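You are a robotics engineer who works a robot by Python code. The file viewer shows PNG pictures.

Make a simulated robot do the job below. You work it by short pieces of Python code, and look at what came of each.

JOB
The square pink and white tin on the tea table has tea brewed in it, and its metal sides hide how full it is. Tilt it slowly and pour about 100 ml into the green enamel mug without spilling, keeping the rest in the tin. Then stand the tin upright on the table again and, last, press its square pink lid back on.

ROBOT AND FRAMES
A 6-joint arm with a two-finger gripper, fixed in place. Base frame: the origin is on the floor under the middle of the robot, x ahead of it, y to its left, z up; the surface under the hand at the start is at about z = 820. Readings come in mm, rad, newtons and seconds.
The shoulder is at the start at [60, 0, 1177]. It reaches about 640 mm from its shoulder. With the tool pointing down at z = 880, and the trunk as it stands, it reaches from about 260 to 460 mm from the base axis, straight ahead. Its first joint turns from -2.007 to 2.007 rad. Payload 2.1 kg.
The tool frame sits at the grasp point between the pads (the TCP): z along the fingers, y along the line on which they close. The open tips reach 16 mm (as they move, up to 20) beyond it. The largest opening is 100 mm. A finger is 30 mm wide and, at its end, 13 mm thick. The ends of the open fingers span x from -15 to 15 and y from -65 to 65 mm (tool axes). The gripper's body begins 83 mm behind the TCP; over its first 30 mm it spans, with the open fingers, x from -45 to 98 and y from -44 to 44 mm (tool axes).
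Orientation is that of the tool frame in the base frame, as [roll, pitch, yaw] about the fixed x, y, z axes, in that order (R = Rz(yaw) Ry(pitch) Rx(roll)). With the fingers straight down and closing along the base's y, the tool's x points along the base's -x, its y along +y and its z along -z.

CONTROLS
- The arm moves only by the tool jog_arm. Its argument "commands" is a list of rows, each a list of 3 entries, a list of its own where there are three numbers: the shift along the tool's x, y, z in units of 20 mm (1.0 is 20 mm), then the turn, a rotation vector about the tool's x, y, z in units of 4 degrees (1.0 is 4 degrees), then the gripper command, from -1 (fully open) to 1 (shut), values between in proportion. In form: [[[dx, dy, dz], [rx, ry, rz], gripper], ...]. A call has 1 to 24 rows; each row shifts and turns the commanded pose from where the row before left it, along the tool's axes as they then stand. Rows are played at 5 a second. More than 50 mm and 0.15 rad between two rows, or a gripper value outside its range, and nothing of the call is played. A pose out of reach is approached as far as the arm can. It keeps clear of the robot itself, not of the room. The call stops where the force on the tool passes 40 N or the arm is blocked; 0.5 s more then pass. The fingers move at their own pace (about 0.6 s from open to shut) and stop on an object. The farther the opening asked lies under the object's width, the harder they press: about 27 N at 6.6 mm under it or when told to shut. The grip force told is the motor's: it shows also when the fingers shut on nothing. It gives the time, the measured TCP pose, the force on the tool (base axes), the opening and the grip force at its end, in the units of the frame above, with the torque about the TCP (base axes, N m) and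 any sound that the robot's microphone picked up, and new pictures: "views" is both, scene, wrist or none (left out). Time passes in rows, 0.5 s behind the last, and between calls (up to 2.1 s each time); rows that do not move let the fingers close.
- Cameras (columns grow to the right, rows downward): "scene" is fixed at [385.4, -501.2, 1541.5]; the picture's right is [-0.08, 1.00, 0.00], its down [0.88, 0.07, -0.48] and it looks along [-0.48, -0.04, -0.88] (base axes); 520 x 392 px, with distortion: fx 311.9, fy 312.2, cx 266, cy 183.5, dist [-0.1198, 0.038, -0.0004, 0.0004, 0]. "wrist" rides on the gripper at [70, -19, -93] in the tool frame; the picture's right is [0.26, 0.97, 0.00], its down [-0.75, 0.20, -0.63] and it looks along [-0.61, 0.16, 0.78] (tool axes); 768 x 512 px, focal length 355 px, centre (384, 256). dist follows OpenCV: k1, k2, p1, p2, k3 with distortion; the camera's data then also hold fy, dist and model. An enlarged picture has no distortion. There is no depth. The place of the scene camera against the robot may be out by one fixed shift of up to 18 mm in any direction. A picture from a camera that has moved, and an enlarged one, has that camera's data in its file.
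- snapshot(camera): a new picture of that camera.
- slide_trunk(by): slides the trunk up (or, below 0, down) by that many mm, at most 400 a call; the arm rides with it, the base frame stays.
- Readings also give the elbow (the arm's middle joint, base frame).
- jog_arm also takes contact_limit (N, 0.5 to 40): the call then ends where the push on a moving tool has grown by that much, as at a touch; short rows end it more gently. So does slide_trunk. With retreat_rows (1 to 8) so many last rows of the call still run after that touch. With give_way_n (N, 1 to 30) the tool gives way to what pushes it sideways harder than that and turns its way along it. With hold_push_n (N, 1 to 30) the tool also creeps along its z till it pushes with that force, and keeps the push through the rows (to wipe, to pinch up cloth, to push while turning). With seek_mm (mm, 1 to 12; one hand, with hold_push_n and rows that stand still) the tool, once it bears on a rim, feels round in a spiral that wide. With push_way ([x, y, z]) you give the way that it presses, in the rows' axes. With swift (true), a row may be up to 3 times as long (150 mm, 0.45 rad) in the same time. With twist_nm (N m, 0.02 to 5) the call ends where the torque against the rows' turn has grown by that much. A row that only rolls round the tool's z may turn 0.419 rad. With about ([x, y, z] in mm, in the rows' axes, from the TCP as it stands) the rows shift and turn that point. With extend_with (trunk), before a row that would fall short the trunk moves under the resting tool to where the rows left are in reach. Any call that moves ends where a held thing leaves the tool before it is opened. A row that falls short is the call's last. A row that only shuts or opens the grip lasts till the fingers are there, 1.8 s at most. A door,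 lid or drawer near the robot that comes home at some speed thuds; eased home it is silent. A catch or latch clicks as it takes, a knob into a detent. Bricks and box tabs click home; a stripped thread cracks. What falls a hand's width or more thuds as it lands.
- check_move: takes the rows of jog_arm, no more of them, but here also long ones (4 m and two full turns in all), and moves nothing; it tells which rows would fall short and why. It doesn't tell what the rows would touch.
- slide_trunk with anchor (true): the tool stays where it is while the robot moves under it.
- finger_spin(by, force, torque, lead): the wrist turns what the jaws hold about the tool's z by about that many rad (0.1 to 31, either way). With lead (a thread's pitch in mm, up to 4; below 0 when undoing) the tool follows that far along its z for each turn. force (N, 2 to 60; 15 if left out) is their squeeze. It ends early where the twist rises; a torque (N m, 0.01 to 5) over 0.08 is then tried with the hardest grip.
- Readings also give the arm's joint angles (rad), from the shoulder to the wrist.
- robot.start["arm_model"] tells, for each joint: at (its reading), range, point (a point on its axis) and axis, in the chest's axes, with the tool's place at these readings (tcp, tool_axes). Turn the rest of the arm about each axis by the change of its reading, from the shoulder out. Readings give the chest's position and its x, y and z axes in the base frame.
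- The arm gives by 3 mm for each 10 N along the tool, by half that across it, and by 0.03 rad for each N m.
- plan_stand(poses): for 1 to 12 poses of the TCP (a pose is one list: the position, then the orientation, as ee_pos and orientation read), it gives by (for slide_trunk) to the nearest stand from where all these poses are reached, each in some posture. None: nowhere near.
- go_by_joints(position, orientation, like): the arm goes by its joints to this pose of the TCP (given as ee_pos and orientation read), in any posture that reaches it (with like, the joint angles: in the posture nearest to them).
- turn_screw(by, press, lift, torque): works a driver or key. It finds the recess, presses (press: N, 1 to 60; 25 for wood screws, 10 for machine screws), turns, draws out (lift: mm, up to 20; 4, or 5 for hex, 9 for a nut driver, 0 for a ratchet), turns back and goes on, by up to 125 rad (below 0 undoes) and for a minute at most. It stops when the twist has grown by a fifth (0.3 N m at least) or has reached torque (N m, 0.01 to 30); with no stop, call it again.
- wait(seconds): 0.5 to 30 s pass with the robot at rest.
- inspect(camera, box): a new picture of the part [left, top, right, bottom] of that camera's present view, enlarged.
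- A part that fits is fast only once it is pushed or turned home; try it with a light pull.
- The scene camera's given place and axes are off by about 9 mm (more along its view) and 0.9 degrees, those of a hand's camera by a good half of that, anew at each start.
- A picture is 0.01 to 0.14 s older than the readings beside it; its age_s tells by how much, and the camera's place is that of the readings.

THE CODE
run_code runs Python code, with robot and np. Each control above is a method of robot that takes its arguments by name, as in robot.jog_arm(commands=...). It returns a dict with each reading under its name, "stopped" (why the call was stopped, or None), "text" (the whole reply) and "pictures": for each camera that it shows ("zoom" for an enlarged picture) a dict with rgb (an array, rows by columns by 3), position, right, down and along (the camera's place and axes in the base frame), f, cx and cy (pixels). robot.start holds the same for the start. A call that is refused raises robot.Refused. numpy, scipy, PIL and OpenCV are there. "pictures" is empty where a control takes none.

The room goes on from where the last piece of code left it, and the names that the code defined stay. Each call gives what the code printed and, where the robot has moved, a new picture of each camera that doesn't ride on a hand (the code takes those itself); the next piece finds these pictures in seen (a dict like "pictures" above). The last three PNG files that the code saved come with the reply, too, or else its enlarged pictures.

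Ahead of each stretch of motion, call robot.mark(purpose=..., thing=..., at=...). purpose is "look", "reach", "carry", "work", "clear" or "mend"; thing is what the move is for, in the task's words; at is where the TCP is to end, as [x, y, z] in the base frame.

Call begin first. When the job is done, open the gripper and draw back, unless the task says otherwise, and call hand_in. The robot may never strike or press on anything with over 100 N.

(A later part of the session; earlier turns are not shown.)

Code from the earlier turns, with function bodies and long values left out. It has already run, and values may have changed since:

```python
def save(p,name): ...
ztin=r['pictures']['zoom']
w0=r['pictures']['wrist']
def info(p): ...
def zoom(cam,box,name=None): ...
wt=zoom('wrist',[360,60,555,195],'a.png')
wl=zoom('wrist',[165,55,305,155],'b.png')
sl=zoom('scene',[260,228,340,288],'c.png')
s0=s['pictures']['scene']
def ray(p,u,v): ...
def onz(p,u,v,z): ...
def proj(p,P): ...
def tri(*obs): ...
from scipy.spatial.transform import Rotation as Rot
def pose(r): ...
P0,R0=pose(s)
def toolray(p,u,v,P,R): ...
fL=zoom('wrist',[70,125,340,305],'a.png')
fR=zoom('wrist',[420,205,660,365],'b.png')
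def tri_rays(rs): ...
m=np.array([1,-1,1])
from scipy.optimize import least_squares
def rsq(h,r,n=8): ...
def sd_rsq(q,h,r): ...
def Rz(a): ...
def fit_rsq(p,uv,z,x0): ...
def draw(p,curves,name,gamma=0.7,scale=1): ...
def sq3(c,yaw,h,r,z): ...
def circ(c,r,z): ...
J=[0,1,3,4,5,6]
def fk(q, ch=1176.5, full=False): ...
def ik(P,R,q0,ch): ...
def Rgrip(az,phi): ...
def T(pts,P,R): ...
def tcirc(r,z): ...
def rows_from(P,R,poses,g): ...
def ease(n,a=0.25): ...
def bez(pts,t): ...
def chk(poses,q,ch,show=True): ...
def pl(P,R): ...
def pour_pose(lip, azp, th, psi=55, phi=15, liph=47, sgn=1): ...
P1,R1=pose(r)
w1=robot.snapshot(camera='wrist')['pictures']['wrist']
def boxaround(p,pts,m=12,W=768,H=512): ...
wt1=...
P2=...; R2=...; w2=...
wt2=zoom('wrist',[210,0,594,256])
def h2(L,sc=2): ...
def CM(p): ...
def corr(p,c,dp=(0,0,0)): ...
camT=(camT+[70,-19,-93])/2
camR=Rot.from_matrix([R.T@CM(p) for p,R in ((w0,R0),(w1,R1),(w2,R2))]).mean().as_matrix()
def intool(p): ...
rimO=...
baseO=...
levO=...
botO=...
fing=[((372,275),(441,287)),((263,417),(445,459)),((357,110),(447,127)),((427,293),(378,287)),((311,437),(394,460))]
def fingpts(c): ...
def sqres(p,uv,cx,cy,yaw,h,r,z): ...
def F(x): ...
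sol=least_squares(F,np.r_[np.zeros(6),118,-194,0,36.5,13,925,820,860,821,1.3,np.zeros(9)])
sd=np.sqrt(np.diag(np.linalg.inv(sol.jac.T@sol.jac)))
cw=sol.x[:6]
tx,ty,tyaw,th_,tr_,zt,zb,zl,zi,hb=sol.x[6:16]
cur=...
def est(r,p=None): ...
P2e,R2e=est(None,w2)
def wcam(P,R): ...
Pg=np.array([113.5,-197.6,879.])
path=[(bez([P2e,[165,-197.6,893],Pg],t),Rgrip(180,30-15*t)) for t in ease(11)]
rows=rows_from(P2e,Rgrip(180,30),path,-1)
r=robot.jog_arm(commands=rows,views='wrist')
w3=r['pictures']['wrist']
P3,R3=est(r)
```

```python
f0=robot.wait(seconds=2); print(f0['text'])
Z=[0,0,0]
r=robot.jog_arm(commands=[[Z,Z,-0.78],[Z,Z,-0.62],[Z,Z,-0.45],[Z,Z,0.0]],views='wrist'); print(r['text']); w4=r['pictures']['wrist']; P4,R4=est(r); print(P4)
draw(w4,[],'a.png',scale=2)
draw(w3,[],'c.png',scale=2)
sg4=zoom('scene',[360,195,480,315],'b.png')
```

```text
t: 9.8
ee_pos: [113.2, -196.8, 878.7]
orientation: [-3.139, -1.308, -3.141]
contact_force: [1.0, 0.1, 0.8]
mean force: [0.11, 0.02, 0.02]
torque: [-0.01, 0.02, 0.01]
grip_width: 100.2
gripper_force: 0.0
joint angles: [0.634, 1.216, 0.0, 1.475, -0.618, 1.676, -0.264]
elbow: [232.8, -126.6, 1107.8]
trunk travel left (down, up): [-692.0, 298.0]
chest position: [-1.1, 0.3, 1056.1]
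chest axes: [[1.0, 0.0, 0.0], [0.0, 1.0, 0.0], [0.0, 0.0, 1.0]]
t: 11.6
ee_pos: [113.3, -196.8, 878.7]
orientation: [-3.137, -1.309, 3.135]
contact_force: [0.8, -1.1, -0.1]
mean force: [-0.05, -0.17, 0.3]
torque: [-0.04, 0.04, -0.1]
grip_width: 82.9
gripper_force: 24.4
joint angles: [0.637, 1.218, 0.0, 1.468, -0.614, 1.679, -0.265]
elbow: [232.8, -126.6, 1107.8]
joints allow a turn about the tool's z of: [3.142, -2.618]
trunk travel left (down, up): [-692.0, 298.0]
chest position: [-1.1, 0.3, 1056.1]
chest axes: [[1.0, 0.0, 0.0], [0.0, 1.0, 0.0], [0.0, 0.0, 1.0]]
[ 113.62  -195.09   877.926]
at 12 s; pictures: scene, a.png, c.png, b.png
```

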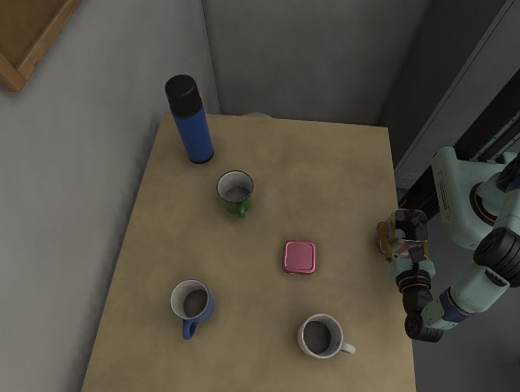

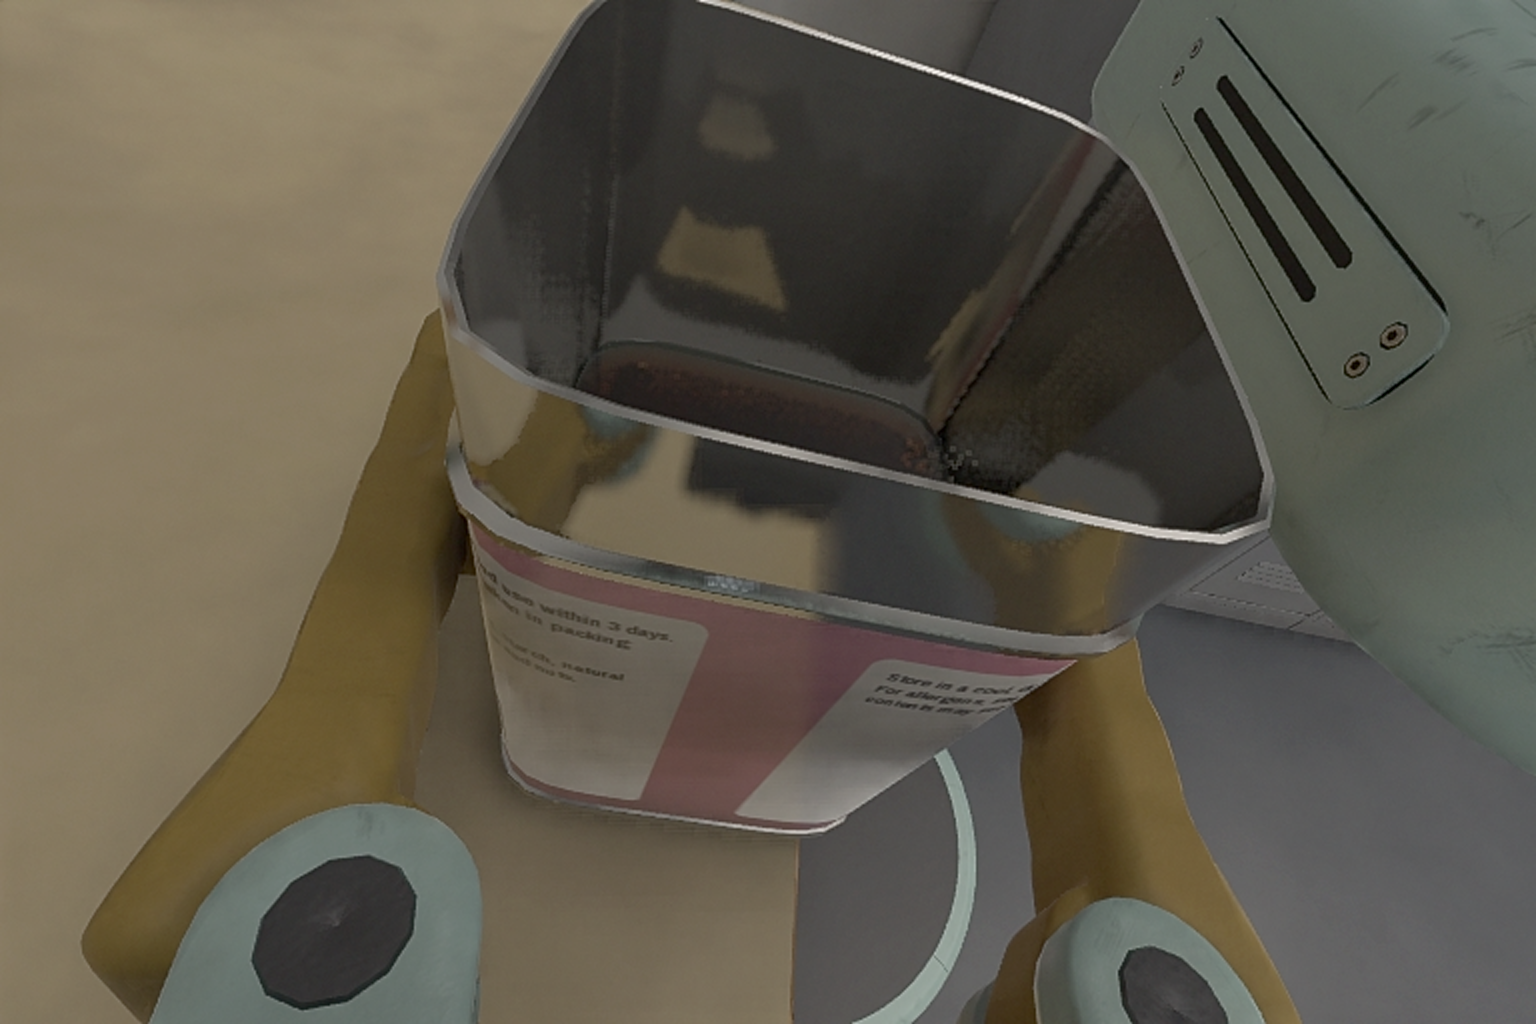

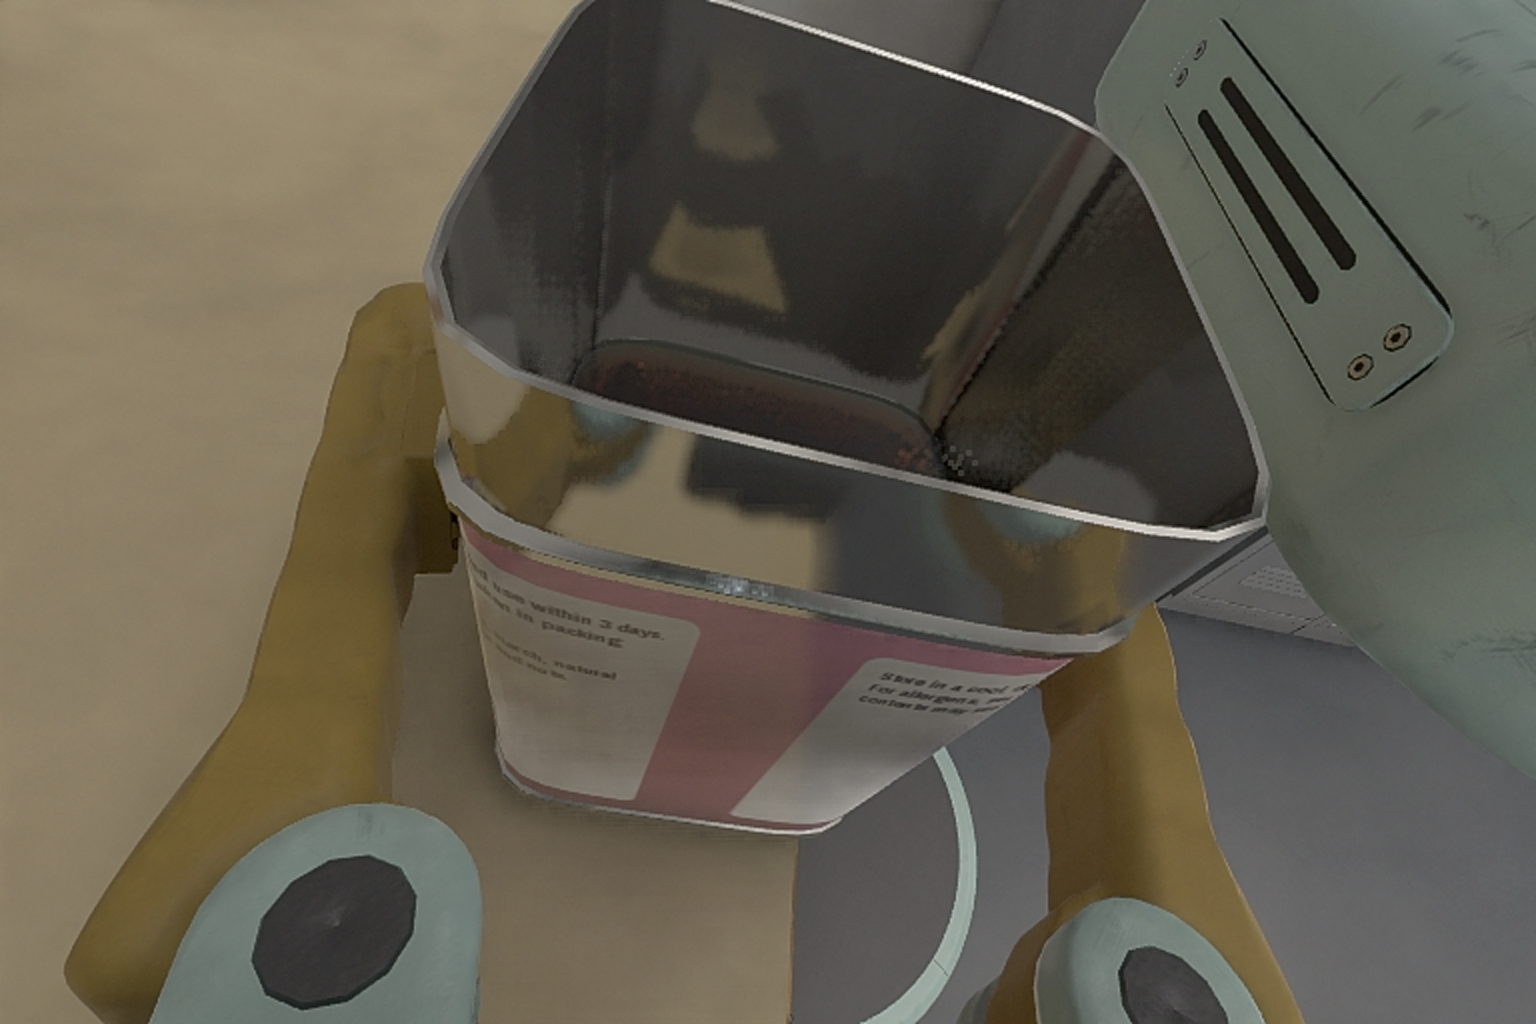

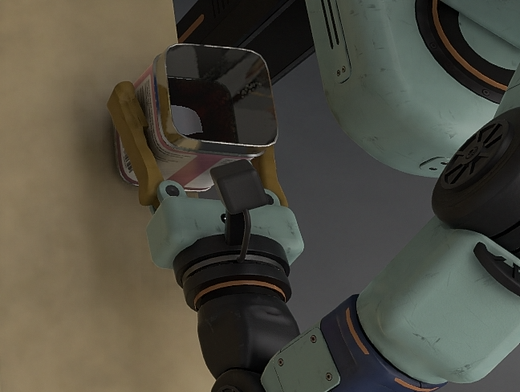

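```python
camT=np.array([70,-19,-93.])
def rebase(p,P):
    q=dict(p);R=CM(p)@camR.T;q['position']=0.75*(np.array(P)+R@camT)+0.25*p['position'];return q
PP=[P0,P1,P2,np.array([113.2,-196.7,878.6])]
rim3=h2([(580,8),(510,125),(447,228),(432,270),(445,322),(510,367),(610,404),(800,452),(1000,499),(1130,528),(1220,534),(1261,518),(1261,475),(1243,425),(1190,295),(1147,197),(1127,163),(1090,130),(1040,108),(900,62),(730,6)])
base3=h2([(500,773),(520,793),(560,806),(680,824),(780,835),(820,833)])
lev3=h2([(578,370),(595,347),(635,339),(690,347),(780,371),(870,394),(915,413)])
def addv(O,uv=None):
    L=[(rebase(p,PP[i]),u) for i,(p,u) in enumerate(O)]
    return L+([(rebase(w3,PP[3]),uv)] if uv else [])
rimB,baseB,levB,botB=addv(rimO,rim3),addv(baseO,base3),addv(levO,lev3),addv(botO)
def F(x):
    c=x[:6];cx,cy,yaw,h,r,zt,zb,zl,zi,hb=x[6:16];dp=x[16:].reshape(4,3);res=[c[:3]/3,c[3:]/0.35,dp.ravel()/0.6,[(hb-1.3)/0.4]]
    for O,z,dh,sg in ((rimB,zt,0,.2),(baseB,zb+1,hb,.4),(levB,zl,-.4,.5),(botB,zi,-.4,.6)):
        for i,(p,uv) in enumerate(O): res.append(sqres(corr(p,c,dp[i]),uv,cx,cy,yaw,h+dh,r+dh,z)/sg)
    X,e=fingpts(c);res+=[e/0.3,[(X[0,0]+X[1,0])/0.8,(X[0,1]-X[1,1])/.5,(X[0,2]-X[1,2])/.8]]
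    return np.concatenate(res)
sol=least_squares(F,np.r_[sol.x[:16],np.zeros(12)])
sd=np.sqrt(np.diag(np.linalg.inv(sol.jac.T@sol.jac)))
print(sol.x[:6],sd[:6]);print(sol.x[6:16],sd[6:16]);print(sol.x[16:],np.std(sol.fun));print(fingpts(sol.x[:6]))
cw=sol.x[:6];tx,ty,tyaw,th_,tr_,zt,zb,zl,zi,hb=sol.x[6:16];DP=sol.x[16:].reshape(4,3)
zm=zoom('scene',[196,162,276,222])
draw(zm,[],'a.png',scale=3);draw(sl,[],'b.png',scale=2.5);draw(ztin,[],'c.png',scale=2.5)
```

```text
[ 1.557  1.213  0.193 -0.257 -0.316 -0.077] [0.16  1.022 0.921 0.037 0.06  0.059]
[ 117.151 -197.162   -0.003   35.728   13.035  933.127  822.746  875.839  818.414    1.843] [0.859 0.463 0.002 0.169 0.156 0.547 1.098 0.646 0.932 0.188]
[-0.154  0.292 -0.171  0.22  -0.156  0.3   -0.49  -0.345 -0.235  0.423  0.209  0.106] 0.975501578806325
(array([[ 10.663,  43.026, -20.779],
       [-10.67 ,  43.019, -20.696],
       [  9.726,  52.153,   8.08 ],
       [ 11.044,  47.526, -22.577],
       [ -9.483,  46.964, -23.168]]), array([-0.285,  0.219,  0.094,  0.216,  0.079]))
at 12 s; pictures: a.png, b.png, c.png
```

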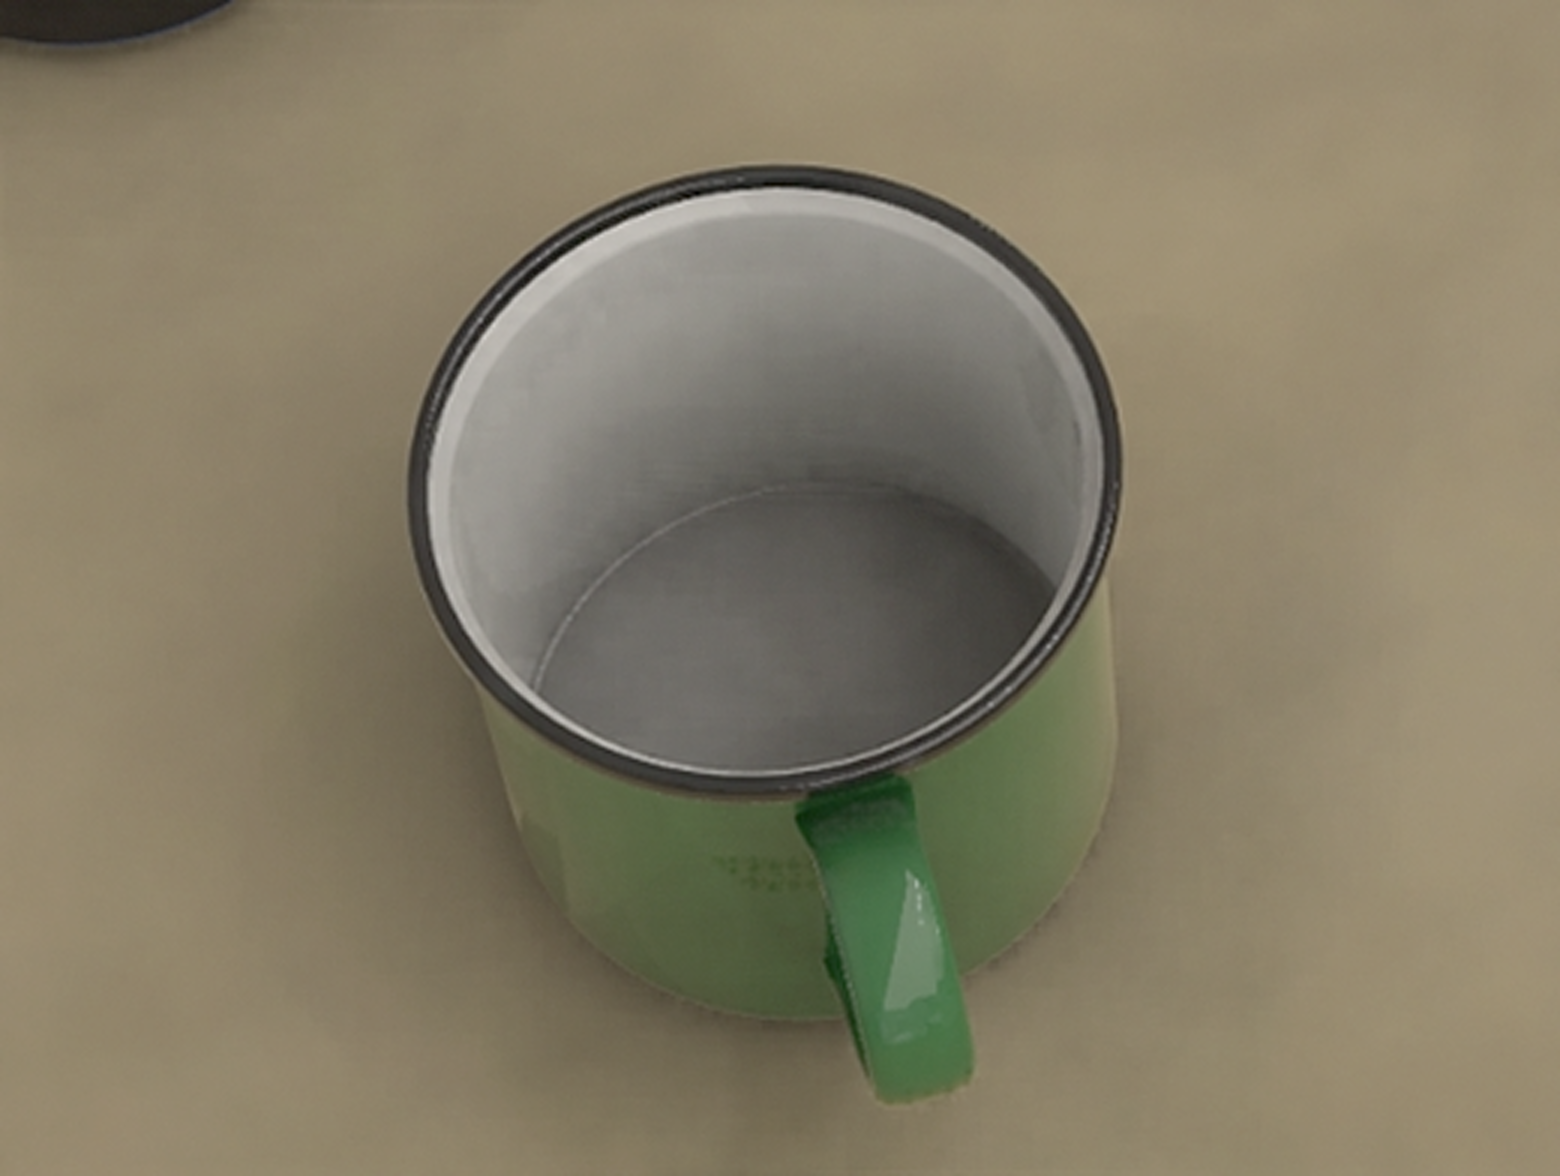

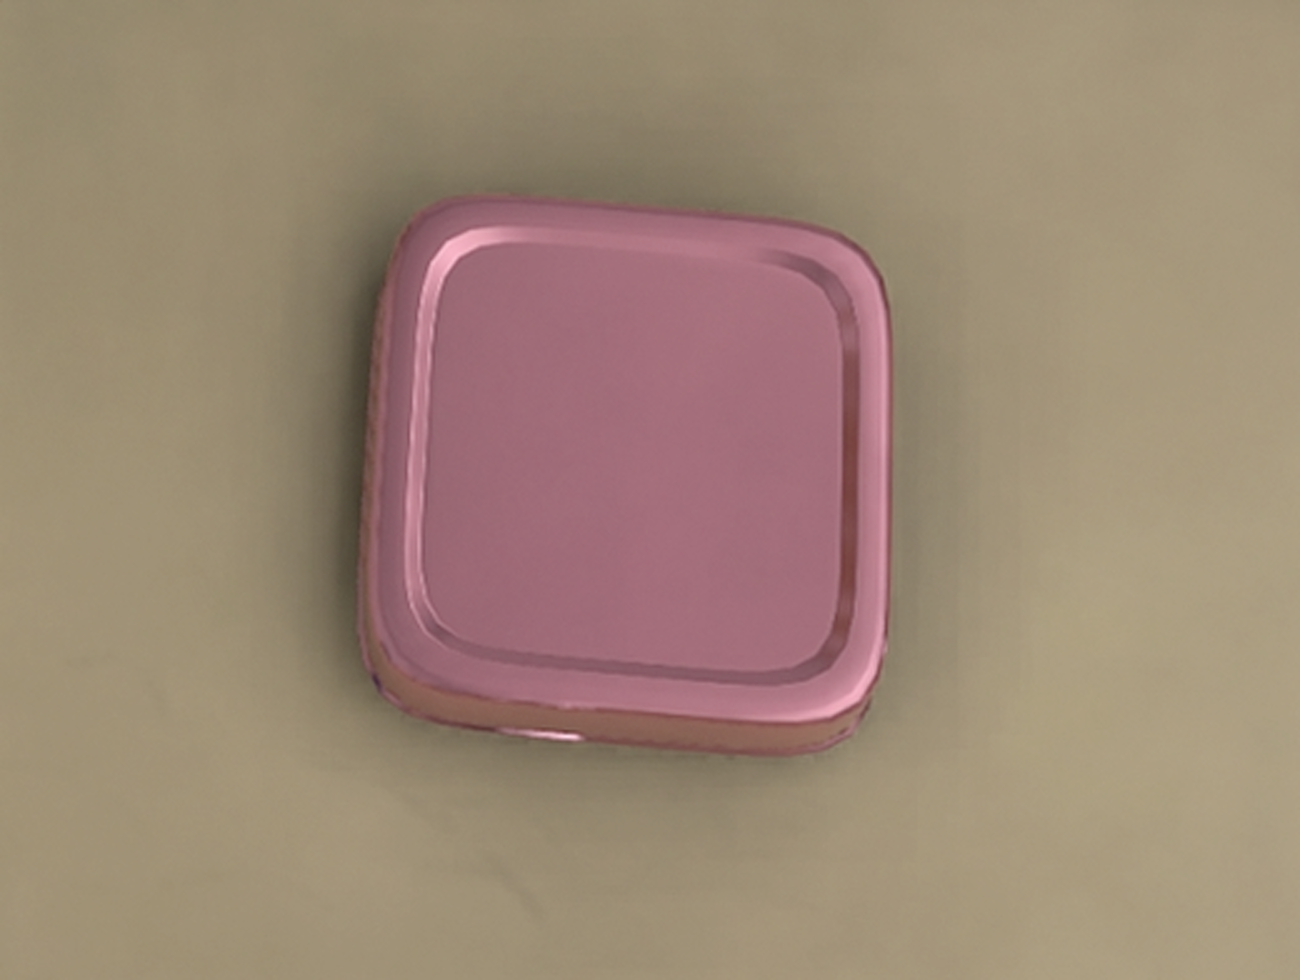

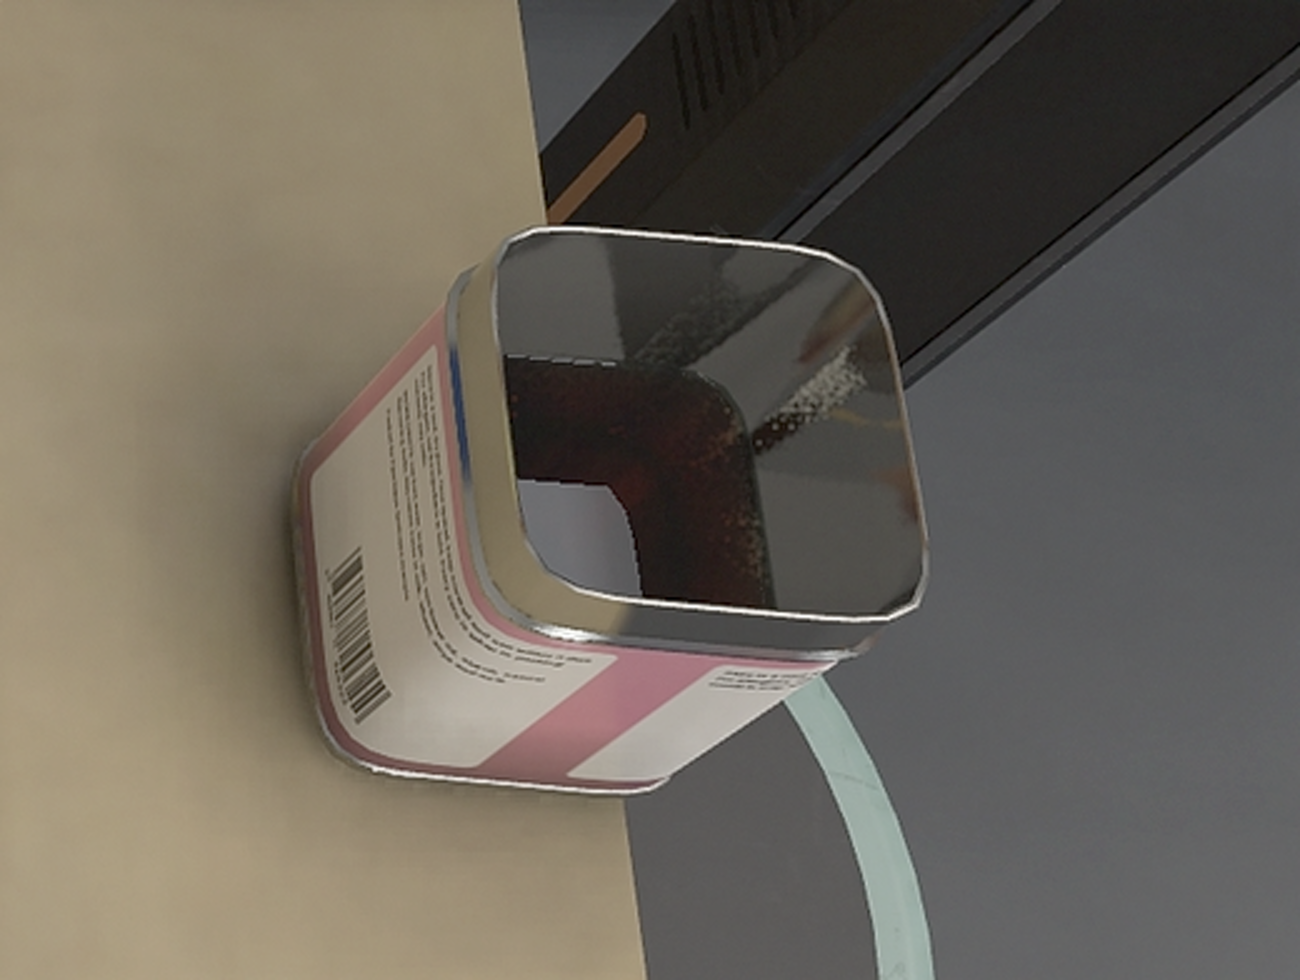

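```python
ZT=821.5
rimS=h2([(542,229),(650,234),(795,247),(840,261),(873,292),(886,325),(908,450),(926,550),(926,577),(916,605),(885,619),(835,617),(720,606),(600,594),(560,580),(533,550),(521,515),(508,400),(496,290),(498,255),(513,237)],2.5)
baseS=h2([(293,480),(300,580),(310,690),(325,740),(365,772),(480,785),(610,795),(655,792)],2.5)
levS=h2([(512,357),(600,364),(680,370),(720,388),(745,420),(760,500),(775,595)],2.5)
# recessed panel edge of the lid (inner edge of the bevel)
lidS=h2([(500,243),(600,250),(770,265),(810,282),(835,315),(842,400),(841,520),(838,615),(822,652),(785,670),(700,667),(600,658),(490,646),(450,632),(428,603),(423,540),(428,420),(438,305),(450,270),(470,250)],2.5)
lidW=[(199,160),(201,250),(205,340),(212,370),(235,391),(330,417),(445,443),(470,445),(484,432),(489,400),(493,300),(494,220),(487,195),(465,175),(350,142),(240,113),(218,113),(203,128)]
lidSb=h2([(358,620),(366,670),(395,709),(450,728),(600,742),(770,757),(830,750),(865,720),(366,440)],2.5)
lidWb=[(215,53),(240,51),(350,78),(480,111),(520,130),(545,160),(553,200),(550,300),(544,410),(536,436)]
wlB=corr(rebase(wl,P0),cw,DP[0])
edgeW=[onz(corr(rebase(w0,P0),cw,DP[0]),*q,ZT) for q in [(505,0),(306,511)]]; print(edgeW)
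def G(x):
    c=x[:6];lx,ly,lyaw,lh,lr,lz,lho=x[6:13];res=[c[:3]/np.array([9,9,12]),c[3:]/0.6]
    p=corr(ztin,c)
    res+=[sqres(p,rimS,tx,ty,tyaw,th_,tr_,zt)/.4,sqres(p,baseS,tx,ty,tyaw,th_+hb,tr_+hb,zb+1)/.8,sqres(p,levS,tx,ty,tyaw,th_-.4,tr_-.4,zl)/.8]
    res+=[sqres(corr(sl,c),lidS,lx,ly,lyaw,lh,lr,lz)/.4,sqres(wlB,lidW,lx,ly,lyaw,lh,lr,lz)/.4]
    res+=[sqres(corr(sl,c),lidSb,lx,ly,lyaw,lho,15,ZT+.7)/.6,sqres(wlB,lidWb,lx,ly,lyaw,lho,15,ZT+.7)/.5]
    return np.concatenate(res)
so=least_squares(G,np.r_[np.zeros(6),178,-432,0,30,8,835,38]);print(so.x,np.sqrt(np.diag(np.linalg.inv(so.jac.T@so.jac))),np.std(so.fun))
cs=so.x[:6];lx,ly,lyaw,lh,lr,lz,lho=so.x[6:13]
mrim=h2([(780,176),(900,194),(1000,250),(1080,345),(1112,470),(1090,580),(1020,680),(920,752),(740,787),(600,760),(490,683),(430,580),(418,490),(445,380),(530,265),(640,201)],3)
mbot=h2([(537,690),(560,630),(600,578),(660,530),(720,501),(800,484),(900,490),(980,522),(1050,585)],3)
mbase=h2([(560,912),(600,957),(670,997),(760,1019),(830,1019),(990,965),(1050,910),(1095,830)],3)
min_=h2([(450,500),(480,385),(560,290),(670,228),(790,213),(900,232),(1000,295),(1070,390),(1088,470)],3)
def cres(p,uv,c,r,z): return np.array([np.linalg.norm(onz(p,u,v,z)[:2]-c)-r for u,v in uv])
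def H(x,p): return np.r_[cres(p,mrim,x[:2],x[2],x[3]),cres(p,mbot,x[:2],x[4],x[5]),cres(p,mbase,x[:2],x[6],ZT+2),cres(p,min_,x[:2],x[7],x[8]),(x[5]-ZT-3)/3,(x[6]-x[4]-1.5)/3]
pm=corr(zm,cs);mo=least_squares(H,[48,-592,42,900,38,824,40,38,896],args=(pm,));print(mo.x,np.std(mo.fun),0.3*np.sqrt(np.diag(np.linalg.inv(mo.jac.T@mo.jac))))
mx=mo.x
draw(pm,[circ(mx,mx[2],mx[3]),circ(mx,mx[4],mx[5]),circ(mx,mx[6],ZT+2),circ(mx,mx[7],mx[8])],'a.png',scale=2)
sc=corr(s0,cs)
print([onz(sc,*q) for q in [(200,152,ZT),(190,299,915),(320,336,910),(388,127,ZT),(414,391,ZT)]])
```

```text
[array([   6.482, -173.889,  821.5  ]), array([1614.778, -173.847,  821.5  ])]
[   8.031   -3.622   -9.307    0.521    0.157   -0.39   176.646 -429.058   -0.001   30.256    9.675  838.048   38.577] [2.139 2.23  1.429 0.171 0.178 0.086 0.265 0.222 0.005 0.106 0.447 0.647 0.198] 0.7480056106136649
[  37.854 -594.136   42.831  898.302   38.408  824.986   40.809   39.302  895.392] 0.27711771698005283 [0.365 0.124 0.088 0.71  0.286 0.762 0.298 0.203 0.833]
[array([-104.059, -720.878,  821.5  ]), array([ 306.109, -646.987,  915.   ]), array([ 350.927, -389.647,  910.   ]), array([-249.163, -170.054,  821.5  ]), array([ 441.824, -177.471,  821.5  ])]
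at 12 s; pictures: a.png
```

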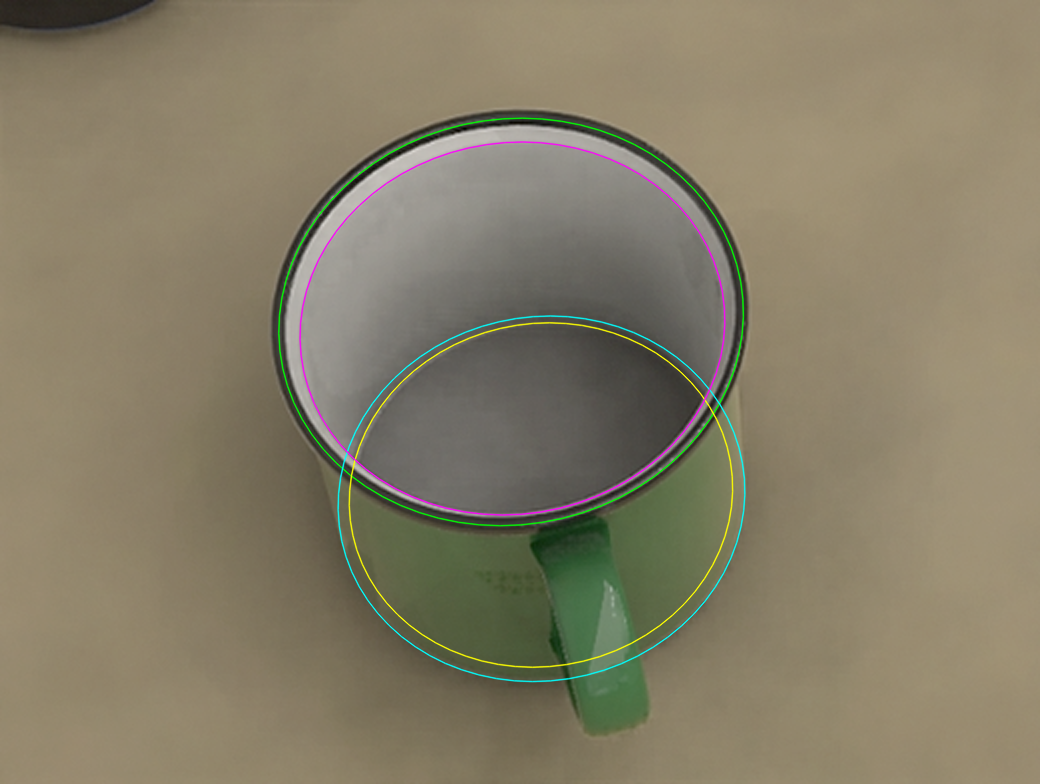

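```python
# tin frame: origin at rim centre, axes a (forward), b (left), c (up)
Rg0=Rgrip(180,15); Rtin0=Rz(np.pi); Ptcp0=np.array([113.5,-196.6,878.7])
tinR=Rg0.T@Rtin0; tinP=Rg0.T@(np.array([tx,-196.6,zt])-Ptcp0)
g=np.arange(-36,36,0.25)+.125;GX,GY=np.meshgrid(g,g);Qg=np.c_[GX.ravel(),GY.ravel()];Qg=Qg[sd_rsq(Qg,th_-.4,tr_-.4)<0];Atin=len(Qg)/16
Hin=zt-822.5
def cap(th,psi,head=0):
    sp=Qg@[np.cos(np.radians(psi)),np.sin(np.radians(psi))]
    return np.clip(Hin+head/np.cos(np.radians(th))-(sp.max()-sp)*np.tan(np.radians(th)),0,Hin).sum()/16/1000
V0=Atin*(zl-822.5)/1000;print(Atin,V0)
for th in range(48,68,2): print(th,round(cap(th,48)),round(cap(th,48,1)),round(cap(th,48,3)))
PSI=48
def dirv(az): return np.array([np.cos(np.radians(az)),np.sin(np.radians(az)),0])
lipT=np.array([th_-tr_,th_-tr_,0])+tr_*dirv(PSI)
def tinpose(lip,azp,th):
    Rt=Rot.from_rotvec(np.cross([0,0,1],dirv(azp))*np.radians(th)).as_matrix()@Rz(np.radians(azp-PSI))
    return np.array(lip)-Rt@lipT,Rt
def tool_of(Pt,Rt):
    R=Rt@tinR.T;return Pt-R@tinP,R
def tin_of(P,R): return P+R@tinP,R@tinR
def ppose(lip,azp,th): return tool_of(*tinpose(lip,azp,th))
MC=np.array([mx[0],mx[1],900.])
tinpts=np.vstack([sq3([0,0],0,th_+(1.8 if z<-13 else .5),tr_+1,z) for z in np.linspace(0,-111.5,30)])
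fpts=np.array([[x,sy*y,z] for x in np.linspace(-15,15,5) for sy in (1,-1) for y in (44,57) for z in np.linspace(-80,19,14)]+[[x,y,z] for x in (-45,45) for y in (-44,0,44) for z in (-83,-113)]+[[x,y,z] for x in (55,98) for y in (-40,0) for z in (-83,-120)])
def clear(P,R):
    out=[]
    for X in (T(tinpts,*tin_of(P,R)),T(fpts,P,R)):
        a=np.c_[np.linalg.norm(X[:,:2]-MC[:2],axis=1)-44.5,X[:,2]-900]
        out+=[(np.linalg.norm(np.maximum(a,0),axis=1)+np.minimum(a.max(1),0)).min(),X[:,2].min()-ZT]
    return np.round(out,0)
lip0=T(lipT,*tin_of(Ptcp0,Rg0))[0];print(lip0)
AZ=-40
lipP=MC-15*dirv(AZ)+[0,0,40]
def sm(t): t=np.clip(t,0,1);return t*t*(3-2*t)
def carry(t):
    lip=bez([lip0,lip0+[0,-10,70],[25,-400,1000],[0,-540,985],lipP],t)
    th=46*sm((t-.5)/.62)/sm(.5/.62)
    azp=-132+(AZ+132)*(0.5*t+0.5*t*t)*sm(t/.2)
    return ppose(lip,azp,th)
q=np.array(r['joint angles'])[J]
for t in np.linspace(0,1,21):
    P,R=carry(t);q,e=ik(P,R,q,1056);print(round(t,2),np.round(P),q,round(e,1),clear(P,R))
for th,dz in ((50,37),(54,34),(58,31),(62,29),(66,28)):
    P,R=ppose(MC-15*dirv(AZ)+[0,0,dz],AZ,th);q,e=ik(P,R,q,1056);print(th,np.round(P),q,round(e,1),clear(P,R))
```

```text
4839.75 258.1497628349525
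48 295 303 317
50 278 285 300
52 259 267 282
54 239 247 263
56 218 226 242
58 197 205 221
60 176 184 200
62 155 163 179
64 135 143 158
66 116 123 138
[  85.736 -228.98   933.127]
0.0 [ 114. -197.  879.] [ 0.636  1.217  1.47  -0.616  1.68  -0.266] 0.0 [320.   0. 300.  35.]
0.05 [ 112. -201.  892.] [ 0.645  1.167  1.5   -0.631  1.692 -0.283] 0.0 [315.  13. 296.  48.]
0.1 [ 109. -208.  903.] [ 0.65   1.115  1.554 -0.671  1.679 -0.297] 0.0 [307.  24. 288.  59.]
0.15 [ 103. -218.  912.] [ 0.65   1.055  1.642 -0.737  1.636 -0.304] 0.0 [296.  33. 277.  68.]
0.2 [  95. -231.  919.] [ 0.662  1.003  1.723 -0.817  1.59  -0.309] 0.0 [281.  40. 264.  75.]
0.25 [  88. -247.  925.] [ 0.694  0.967  1.771 -0.899  1.555 -0.324] 0.0 [263.  46. 247.  81.]
0.3 [  79. -265.  929.] [ 0.735  0.937  1.814 -0.994  1.515 -0.336] 0.0 [243.  51. 229.  86.]
0.35 [  70. -286.  932.] [ 0.784  0.913  1.853 -1.1    1.47  -0.345] 0.0 [222.  54. 209.  89.]
0.4 [  61. -307.  934.] [ 0.84   0.895  1.886 -1.218  1.422 -0.349] 0.0 [199.  56. 188.  91.]
0.45 [  52. -330.  935.] [ 0.905  0.883  1.913 -1.348  1.372 -0.348] 0.0 [176.  56. 166.  91.]
0.5 [  42. -353.  935.] [ 0.976  0.877  1.933 -1.491  1.321 -0.342] 0.0 [152.  56. 143.  91.]
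0.55 [  33. -376.  934.] [ 1.054  0.866  1.948 -1.636  1.26  -0.352] 0.0 [129.  55. 122.  91.]
0.6 [  25. -397.  934.] [ 1.137  0.84   1.958 -1.772  1.178 -0.401] 0.0 [110.  53. 103.  90.]
0.65 [  16. -417.  934.] [ 1.224  0.807  1.953 -1.894  1.071 -0.489] 0.0 [92. 51. 85. 87.]
0.7 [   7. -436.  935.] [ 1.313  0.776  1.924 -1.989  0.94  -0.614] 0.0 [76. 48. 69. 83.]
0.75 [  -1. -455.  936.] [ 1.396  0.756  1.863 -2.045  0.791 -0.782] 0.0 [62. 46. 54. 80.]
0.8 [  -9. -473.  937.] [ 1.471  0.756  1.768 -2.041  0.633 -1.   ] 0.0 [48. 45. 41. 77.]
0.85 [ -16. -491.  938.] [ 1.532  0.779  1.642 -1.952  0.484 -1.291] 0.0 [37. 44. 29. 73.]
0.9 [ -22. -508.  938.] [ 1.58   0.824  1.491 -1.737  0.362 -1.694] 0.0 [26. 44. 18. 70.]
0.95 [ -25. -525.  936.] [ 1.618  0.889  1.327 -1.366  0.285 -2.236] 0.0 [16. 42.  7. 66.]
1.0 [ -27. -541.  933.] [ 1.648  0.967  1.157 -0.903  0.262 -2.854] 0.0 [ 6. 40. -2. 60.]
50 [ -27. -541.  935.] [ 1.628  0.987  1.088 -0.819  0.357 -2.982] 0.0 [ 7. 42.  0. 61.]
54 [ -27. -541.  937.] [ 1.603  1.003  1.043 -0.84   0.436 -3.002] 3.0 [ 8. 45.  3. 61.]
58 [ -27. -541.  938.] [ 1.578  1.019  1.01  -0.88   0.505 -3.002] 7.1 [ 9. 49.  5. 62.]
62 [ -26. -542.  941.] [ 1.554  1.031  0.984 -0.921  0.568 -3.002] 12.0 [10. 53.  7. 65.]
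66 [ -26. -542.  945.] [ 1.53   1.04   0.964 -0.963  0.626 -3.002] 17.5 [11. 59. 10. 68.]
at 12 s; pictures: none, as the robot has not moved
```

```python
for PSI in (48,56):
  lipT=np.array([th_-tr_,th_-tr_,0])+tr_*dirv(PSI)
  for ch in (1096,1126):
    for AZ in (-35,-42,-50):
        q=np.array([1.6,1.0,1.1,-1.3,.35,-2.5]);out=[]
        for th,dz in ((46,44),(54,38),(64,33)):
            P,R=ppose(MC-16*dirv(AZ)+[0,0,dz],AZ,th);q,e=ik(P,R,q,ch);out.append(f"{np.round(q[2:],2)} e{e:.0f} c{clear(P,R)[[0,2]]}")
        print(PSI,ch,AZ,*out)
```

```text
48 1096 -35 [ 1.13 -0.94  0.13 -2.89] e0 c[10.  2.] [ 1.05 -0.91  0.29 -3.  ] e3 c[12.  4.] [ 0.99 -1.    0.46 -3.  ] e12 c[15.  9.]
48 1096 -42 [ 1.17 -1.29  0.25 -2.42] e0 c[10.  2.] [ 1.02 -0.97  0.42 -2.83] e0 c[12.  4.] [ 0.86 -0.91  0.63 -3.  ] e7 c[15.  9.]
48 1096 -50 [ 1.16 -1.28  0.42 -2.3 ] e0 c[10.  2.] [ 0.97 -1.    0.59 -2.68] e0 c[12.  4.] [ 0.62 -0.83  0.86 -3.  ] e3 c[15.  9.]
48 1126 -35 [ 1.1  -1.45  0.1  -2.38] e0 c[10.  2.] [ 0.99 -0.95  0.27 -2.95] e0 c[12.  4.] [ 0.91 -1.    0.45 -3.  ] e8 c[15.  9.]
48 1126 -42 [ 1.14 -1.54  0.24 -2.17] e0 c[10.  2.] [ 1.   -1.1   0.39 -2.69] e0 c[12.  4.] [ 0.77 -0.91  0.62 -3.  ] e3 c[15.  9.]
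48 1126 -50 [ 1.13 -1.42  0.41 -2.14] e0 c[10.  2.] [ 0.94 -1.08  0.56 -2.58] e0 c[12.  4.] [ 0.51 -0.83  0.86 -3.  ] e1 c[15.  9.]
56 1096 -35 [ 1.24 -1.95  0.28 -1.8 ] e0 c[10.  0.] [ 1.14 -1.52  0.36 -2.32] e0 c[12.  1.] [ 0.97 -1.22  0.53 -2.75] e0 c[15.  7.]
56 1096 -42 [ 1.23 -1.71  0.42 -1.92] e0 c[10.  0.] [ 1.1  -1.4   0.51 -2.33] e0 c[12.  1.] [ 0.87 -1.14  0.7  -2.74] e0 c[15.  7.]
56 1096 -50 [ 1.15 -1.48  0.58 -2.02] e0 c[10.  0.] [ 0.98 -1.25  0.7  -2.37] e0 c[12.  1.] [ 0.6  -1.02  0.92 -2.79] e0 c[15.  7.]
56 1126 -35 [ 1.2  -2.12  0.31 -1.63] e0 c[10.  0.] [ 1.11 -1.67  0.36 -2.16] e0 c[12.  1.] [ 0.94 -1.31  0.51 -2.64] e0 c[15.  7.]
56 1126 -42 [ 1.19 -1.83  0.43 -1.79] e0 c[10.  0.] [ 1.06 -1.5   0.51 -2.22] e0 c[12.  1.] [ 0.83 -1.2   0.67 -2.66] e0 c[15.  7.]
56 1126 -50 [ 1.11 -1.56  0.58 -1.92] e0 c[10.  0.] [ 0.94 -1.3   0.68 -2.29] e0 c[12.  1.] [ 0.52 -1.04  0.91 -2.76] e0 c[15.  7.]
at 12 s; pictures: none, as the robot has not moved
```

```python
PSI=56;lipT=np.array([th_-tr_,th_-tr_,0])+tr_*dirv(PSI);AZ=-40
def lipat(th): return MC-18*dirv(AZ)+[0,0,np.interp(th,[30,44,52,62,70],[64,53,46,38,35])]
print(ppose(lipat(44),AZ,44)[0])
robot.mark(purpose='carry',thing='square pink and white tin',at=ppose(lipat(44),AZ,44)[0].round(0).tolist())
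r=robot.slide_trunk(by=50);print(r['text'])
f1=robot.wait(seconds=2);print(f1['mean force'])
w5=robot.snapshot(camera='wrist')['pictures']['wrist']
def tincur(P,R):
    Pt,Rt=tin_of(P,R);return [T(sq3([0,0],0,th_,tr_,0),Pt,Rt),T(sq3([0,0],0,th_+hb,tr_+hb,zb+1-zt),Pt,Rt)]
def wshow(w,name,P,R,extra=[],scale=1.5):
    q=corr(intool(w),cw);q['position']=P+R@q['position'];q['right'],q['down'],q['along']=(R@CM(q)).T
    draw(q,tincur(P,R)+extra,name,scale=scale);return q
P5,R5=pose(r);wshow(w5,'a.png',P5,R5)
lip0=T(lipT,*tin_of(P5,Rg0))[0]
def carry(t):
    lip=bez([lip0,[60,-330,995],[15,-450,1000],[5,-550,985],lipat(44)],t)
    th=44*sm((t-.5)/.62)/sm(.5/.62)
    a0=-180+PSI;azp=a0+(AZ-a0)*(0.7*t+0.3*t*t)
    return ppose(lip,azp,th)
q=np.array(r['joint angles'])[J];CH=r['chest position'][2]
for t in np.linspace(0,1,21):
    P,R=carry(t);q,e=ik(P,R,q,CH);print(round(t,2),np.round(P),q,round(e,1),clear(P,R))
for th in (48,52,56,60,64,68):
    P,R=ppose(lipat(th),AZ,th);q,e=ik(P,R,q,CH);print(th,np.round(P),q,round(e,1),clear(P,R),round(cap(th,PSI)))
ps=[carry(t) for t in np.linspace(0,1,19)[1:]]+[ppose(lipat(th),AZ,th) for th in (48,52,56,60,63,66)]
print(robot.check_move(commands=rows_from(P5,Rg0,ps,0))['text'])
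```

```text
[ -26.324 -536.241  943.369]
t: 12.8
ee_pos: [112.7, -196.8, 927.7]
orientation: [-3.14, -1.309, 3.14]
contact_force: [0.7, -0.5, -4.1]
torque: [-0.04, -0.01, -0.01]
grip_width: 82.9
gripper_force: 24.1
joint angles: [0.637, 1.208, 0.0, 1.477, -0.616, 1.681, -0.265]
elbow: [231.5, -126.3, 1153.8]
trunk travel left (down, up): [-742.0, 248.0]
chest position: [-0.1, -0.6, 1103.8]
chest axes: [[1.0, 0.0, -0.0003], [0.0, 1.0, 0.0002], [0.0003, -0.0002, 1.0]]
[0.09, -0.08, -5.06]
0.0 [ 113. -197.  928.] [ 0.638  1.21   1.478 -0.617  1.678 -0.265] 0.0 [319.  49. 301.  84.]
0.05 [ 105. -216.  930.] [ 0.671  1.197  1.495 -0.697  1.652 -0.293] 0.0 [299.  52. 281.  87.]
0.1 [  98. -235.  932.] [ 0.707  1.183  1.515 -0.779  1.621 -0.317] 0.0 [278.  54. 261.  89.]
0.15 [  89. -255.  934.] [ 0.745  1.17   1.537 -0.866  1.586 -0.339] 0.0 [256.  56. 240.  91.]
0.2 [  81. -275.  936.] [ 0.786  1.158  1.559 -0.957  1.547 -0.356] 0.0 [235.  57. 220.  92.]
0.25 [  72. -296.  937.] [ 0.829  1.146  1.582 -1.052  1.505 -0.37 ] 0.0 [213.  58. 199.  93.]
0.3 [  63. -316.  938.] [ 0.876  1.137  1.603 -1.152  1.461 -0.379] 0.0 [191.  59. 178.  94.]
0.35 [  55. -337.  938.] [ 0.925  1.129  1.623 -1.257  1.415 -0.383] 0.0 [170.  60. 158.  95.]
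0.4 [  46. -357.  938.] [ 0.977  1.123  1.641 -1.368  1.369 -0.383] 0.0 [149.  59. 138.  95.]
0.45 [  38. -377.  938.] [ 1.031  1.12   1.655 -1.485  1.323 -0.378] 0.0 [128.  59. 119.  94.]
0.5 [  31. -397.  937.] [ 1.088  1.12   1.665 -1.608  1.277 -0.369] 0.0 [108.  58. 100.  93.]
0.55 [  23. -416.  936.] [ 1.147  1.114  1.675 -1.73   1.224 -0.376] 0.0 [91. 56. 83. 92.]
0.6 [  16. -432.  936.] [ 1.208  1.093  1.687 -1.841  1.156 -0.415] 0.0 [76. 55. 69. 92.]
0.65 [   9. -447.  936.] [ 1.271  1.065  1.694 -1.938  1.074 -0.487] 0.0 [64. 53. 57. 89.]
0.7 [   2. -461.  938.] [ 1.334  1.034  1.687 -2.017  0.977 -0.592] 0.0 [54. 51. 47. 86.]
0.75 [  -5. -475.  939.] [ 1.393  1.008  1.661 -2.071  0.869 -0.728] 0.0 [46. 50. 38. 83.]
0.8 [ -11. -487.  941.] [ 1.447  0.992  1.611 -2.093  0.755 -0.895] 0.0 [38. 50. 30. 80.]
0.85 [ -17. -500.  943.] [ 1.493  0.99   1.541 -2.08   0.643 -1.091] 0.0 [32. 50. 23. 78.]
0.9 [ -21. -513.  944.] [ 1.532  1.003  1.456 -2.034  0.54  -1.308] 0.0 [27. 50. 17. 75.]
0.95 [ -24. -525.  945.] [ 1.564  1.027  1.363 -1.966  0.448 -1.534] 0.0 [21. 51. 11. 73.]
1.0 [ -26. -536.  943.] [ 1.593  1.06   1.272 -1.899  0.365 -1.744] 0.0 [16. 50.  5. 69.]
48 [ -27. -536.  945.] [ 1.576  1.071  1.223 -1.699  0.395 -1.991] 0.0 [17. 52.  6. 69.] 298
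52 [ -27. -536.  946.] [ 1.558  1.088  1.166 -1.529  0.439 -2.208] 0.0 [18. 54.  5. 69.] 262
56 [ -27. -536.  948.] [ 1.54   1.11   1.099 -1.391  0.495 -2.396] 0.0 [19. 57.  5. 69.] 222
60 [ -26. -536.  949.] [ 1.522  1.14   1.02  -1.281  0.561 -2.561] 0.0 [19. 61.  7. 70.] 180
64 [ -26. -537.  952.] [ 1.504  1.177  0.926 -1.19   0.636 -2.712] 0.0 [20. 65.  9. 72.] 139
68 [ -25. -538.  955.] [ 1.486  1.225  0.81  -1.112  0.721 -2.857] 0.0 [21. 71. 12. 75.] 103
every row is in reach
at 15 s; pictures: scene, a.png
```

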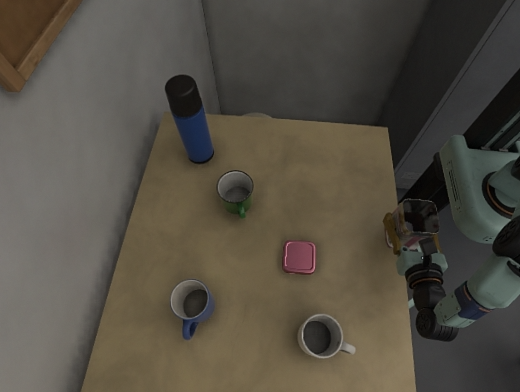

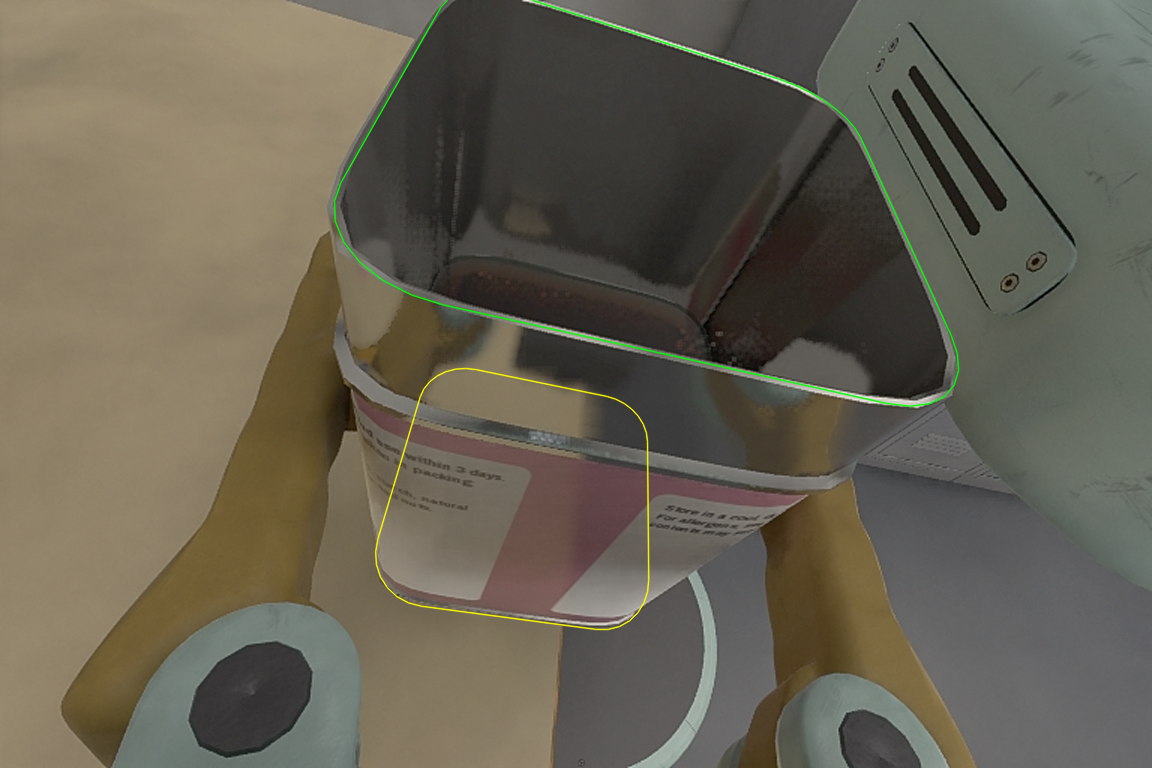

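```python
def cosease(n):
    t=(np.arange(n)+0.5)/n; v=np.minimum(1,np.sin(np.pi*t)*1.25)**1.3; c=np.cumsum(v); return c/c[-1]
T1=0.72
ps=[carry(t*T1) for t in cosease(24)]
r=robot.jog_arm(commands=rows_from(P5,Rg0,ps,0),views='wrist');print(r['text']);Pc,Rc=ps[-1]
P6,R6=pose(r);print(Pc,np.degrees(Rot.from_matrix(R6@Rc.T).as_rotvec()));w6=r['pictures']['wrist']
mugc=[circ(mx,mx[2],mx[3]),circ(mx,mx[4],mx[5]),circ(mx,mx[6],ZT+2)]
qq=wshow(w6,'a.png',P6,R6,mugc)
sz6=zoom('scene',[200,130,340,235]);draw(corr(sz6,cs),tincur(P6,R6)+mugc,'b.png',scale=2.5)
wm6=zoom('wrist',boxaround(qq,np.vstack(mugc)));wshow(wm6,'c.png',P6,R6,mugc,scale=2)
```

```text
t: 20.1
ee_pos: [0.8, -465.0, 939.1]
orientation: [2.668, -1.12, -1.729]
contact_force: [-0.7, -1.1, -4.0]
torque: [-0.05, 0.02, 0.01]
grip_width: 82.9
gripper_force: 24.9
joint angles: [1.354, 1.018, 0.0, 1.686, -2.037, 0.935, -0.639]
elbow: [101.9, -196.5, 1193.1]
joints allow a turn about the tool's z of: [3.491, -2.269]
trunk travel left (down, up): [-742.0, 248.0]
chest position: [-0.2, 0.5, 1103.4]
chest axes: [[1.0, 0.0, 0.0001], [0.0, 1.0, 0.0008], [-0.0001, -0.0008, 1.0]]
[  -0.444 -466.667  938.205] [ 0.178 -0.314 -0.107]
at 20 s; pictures: scene, a.png, b.png, c.png
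```

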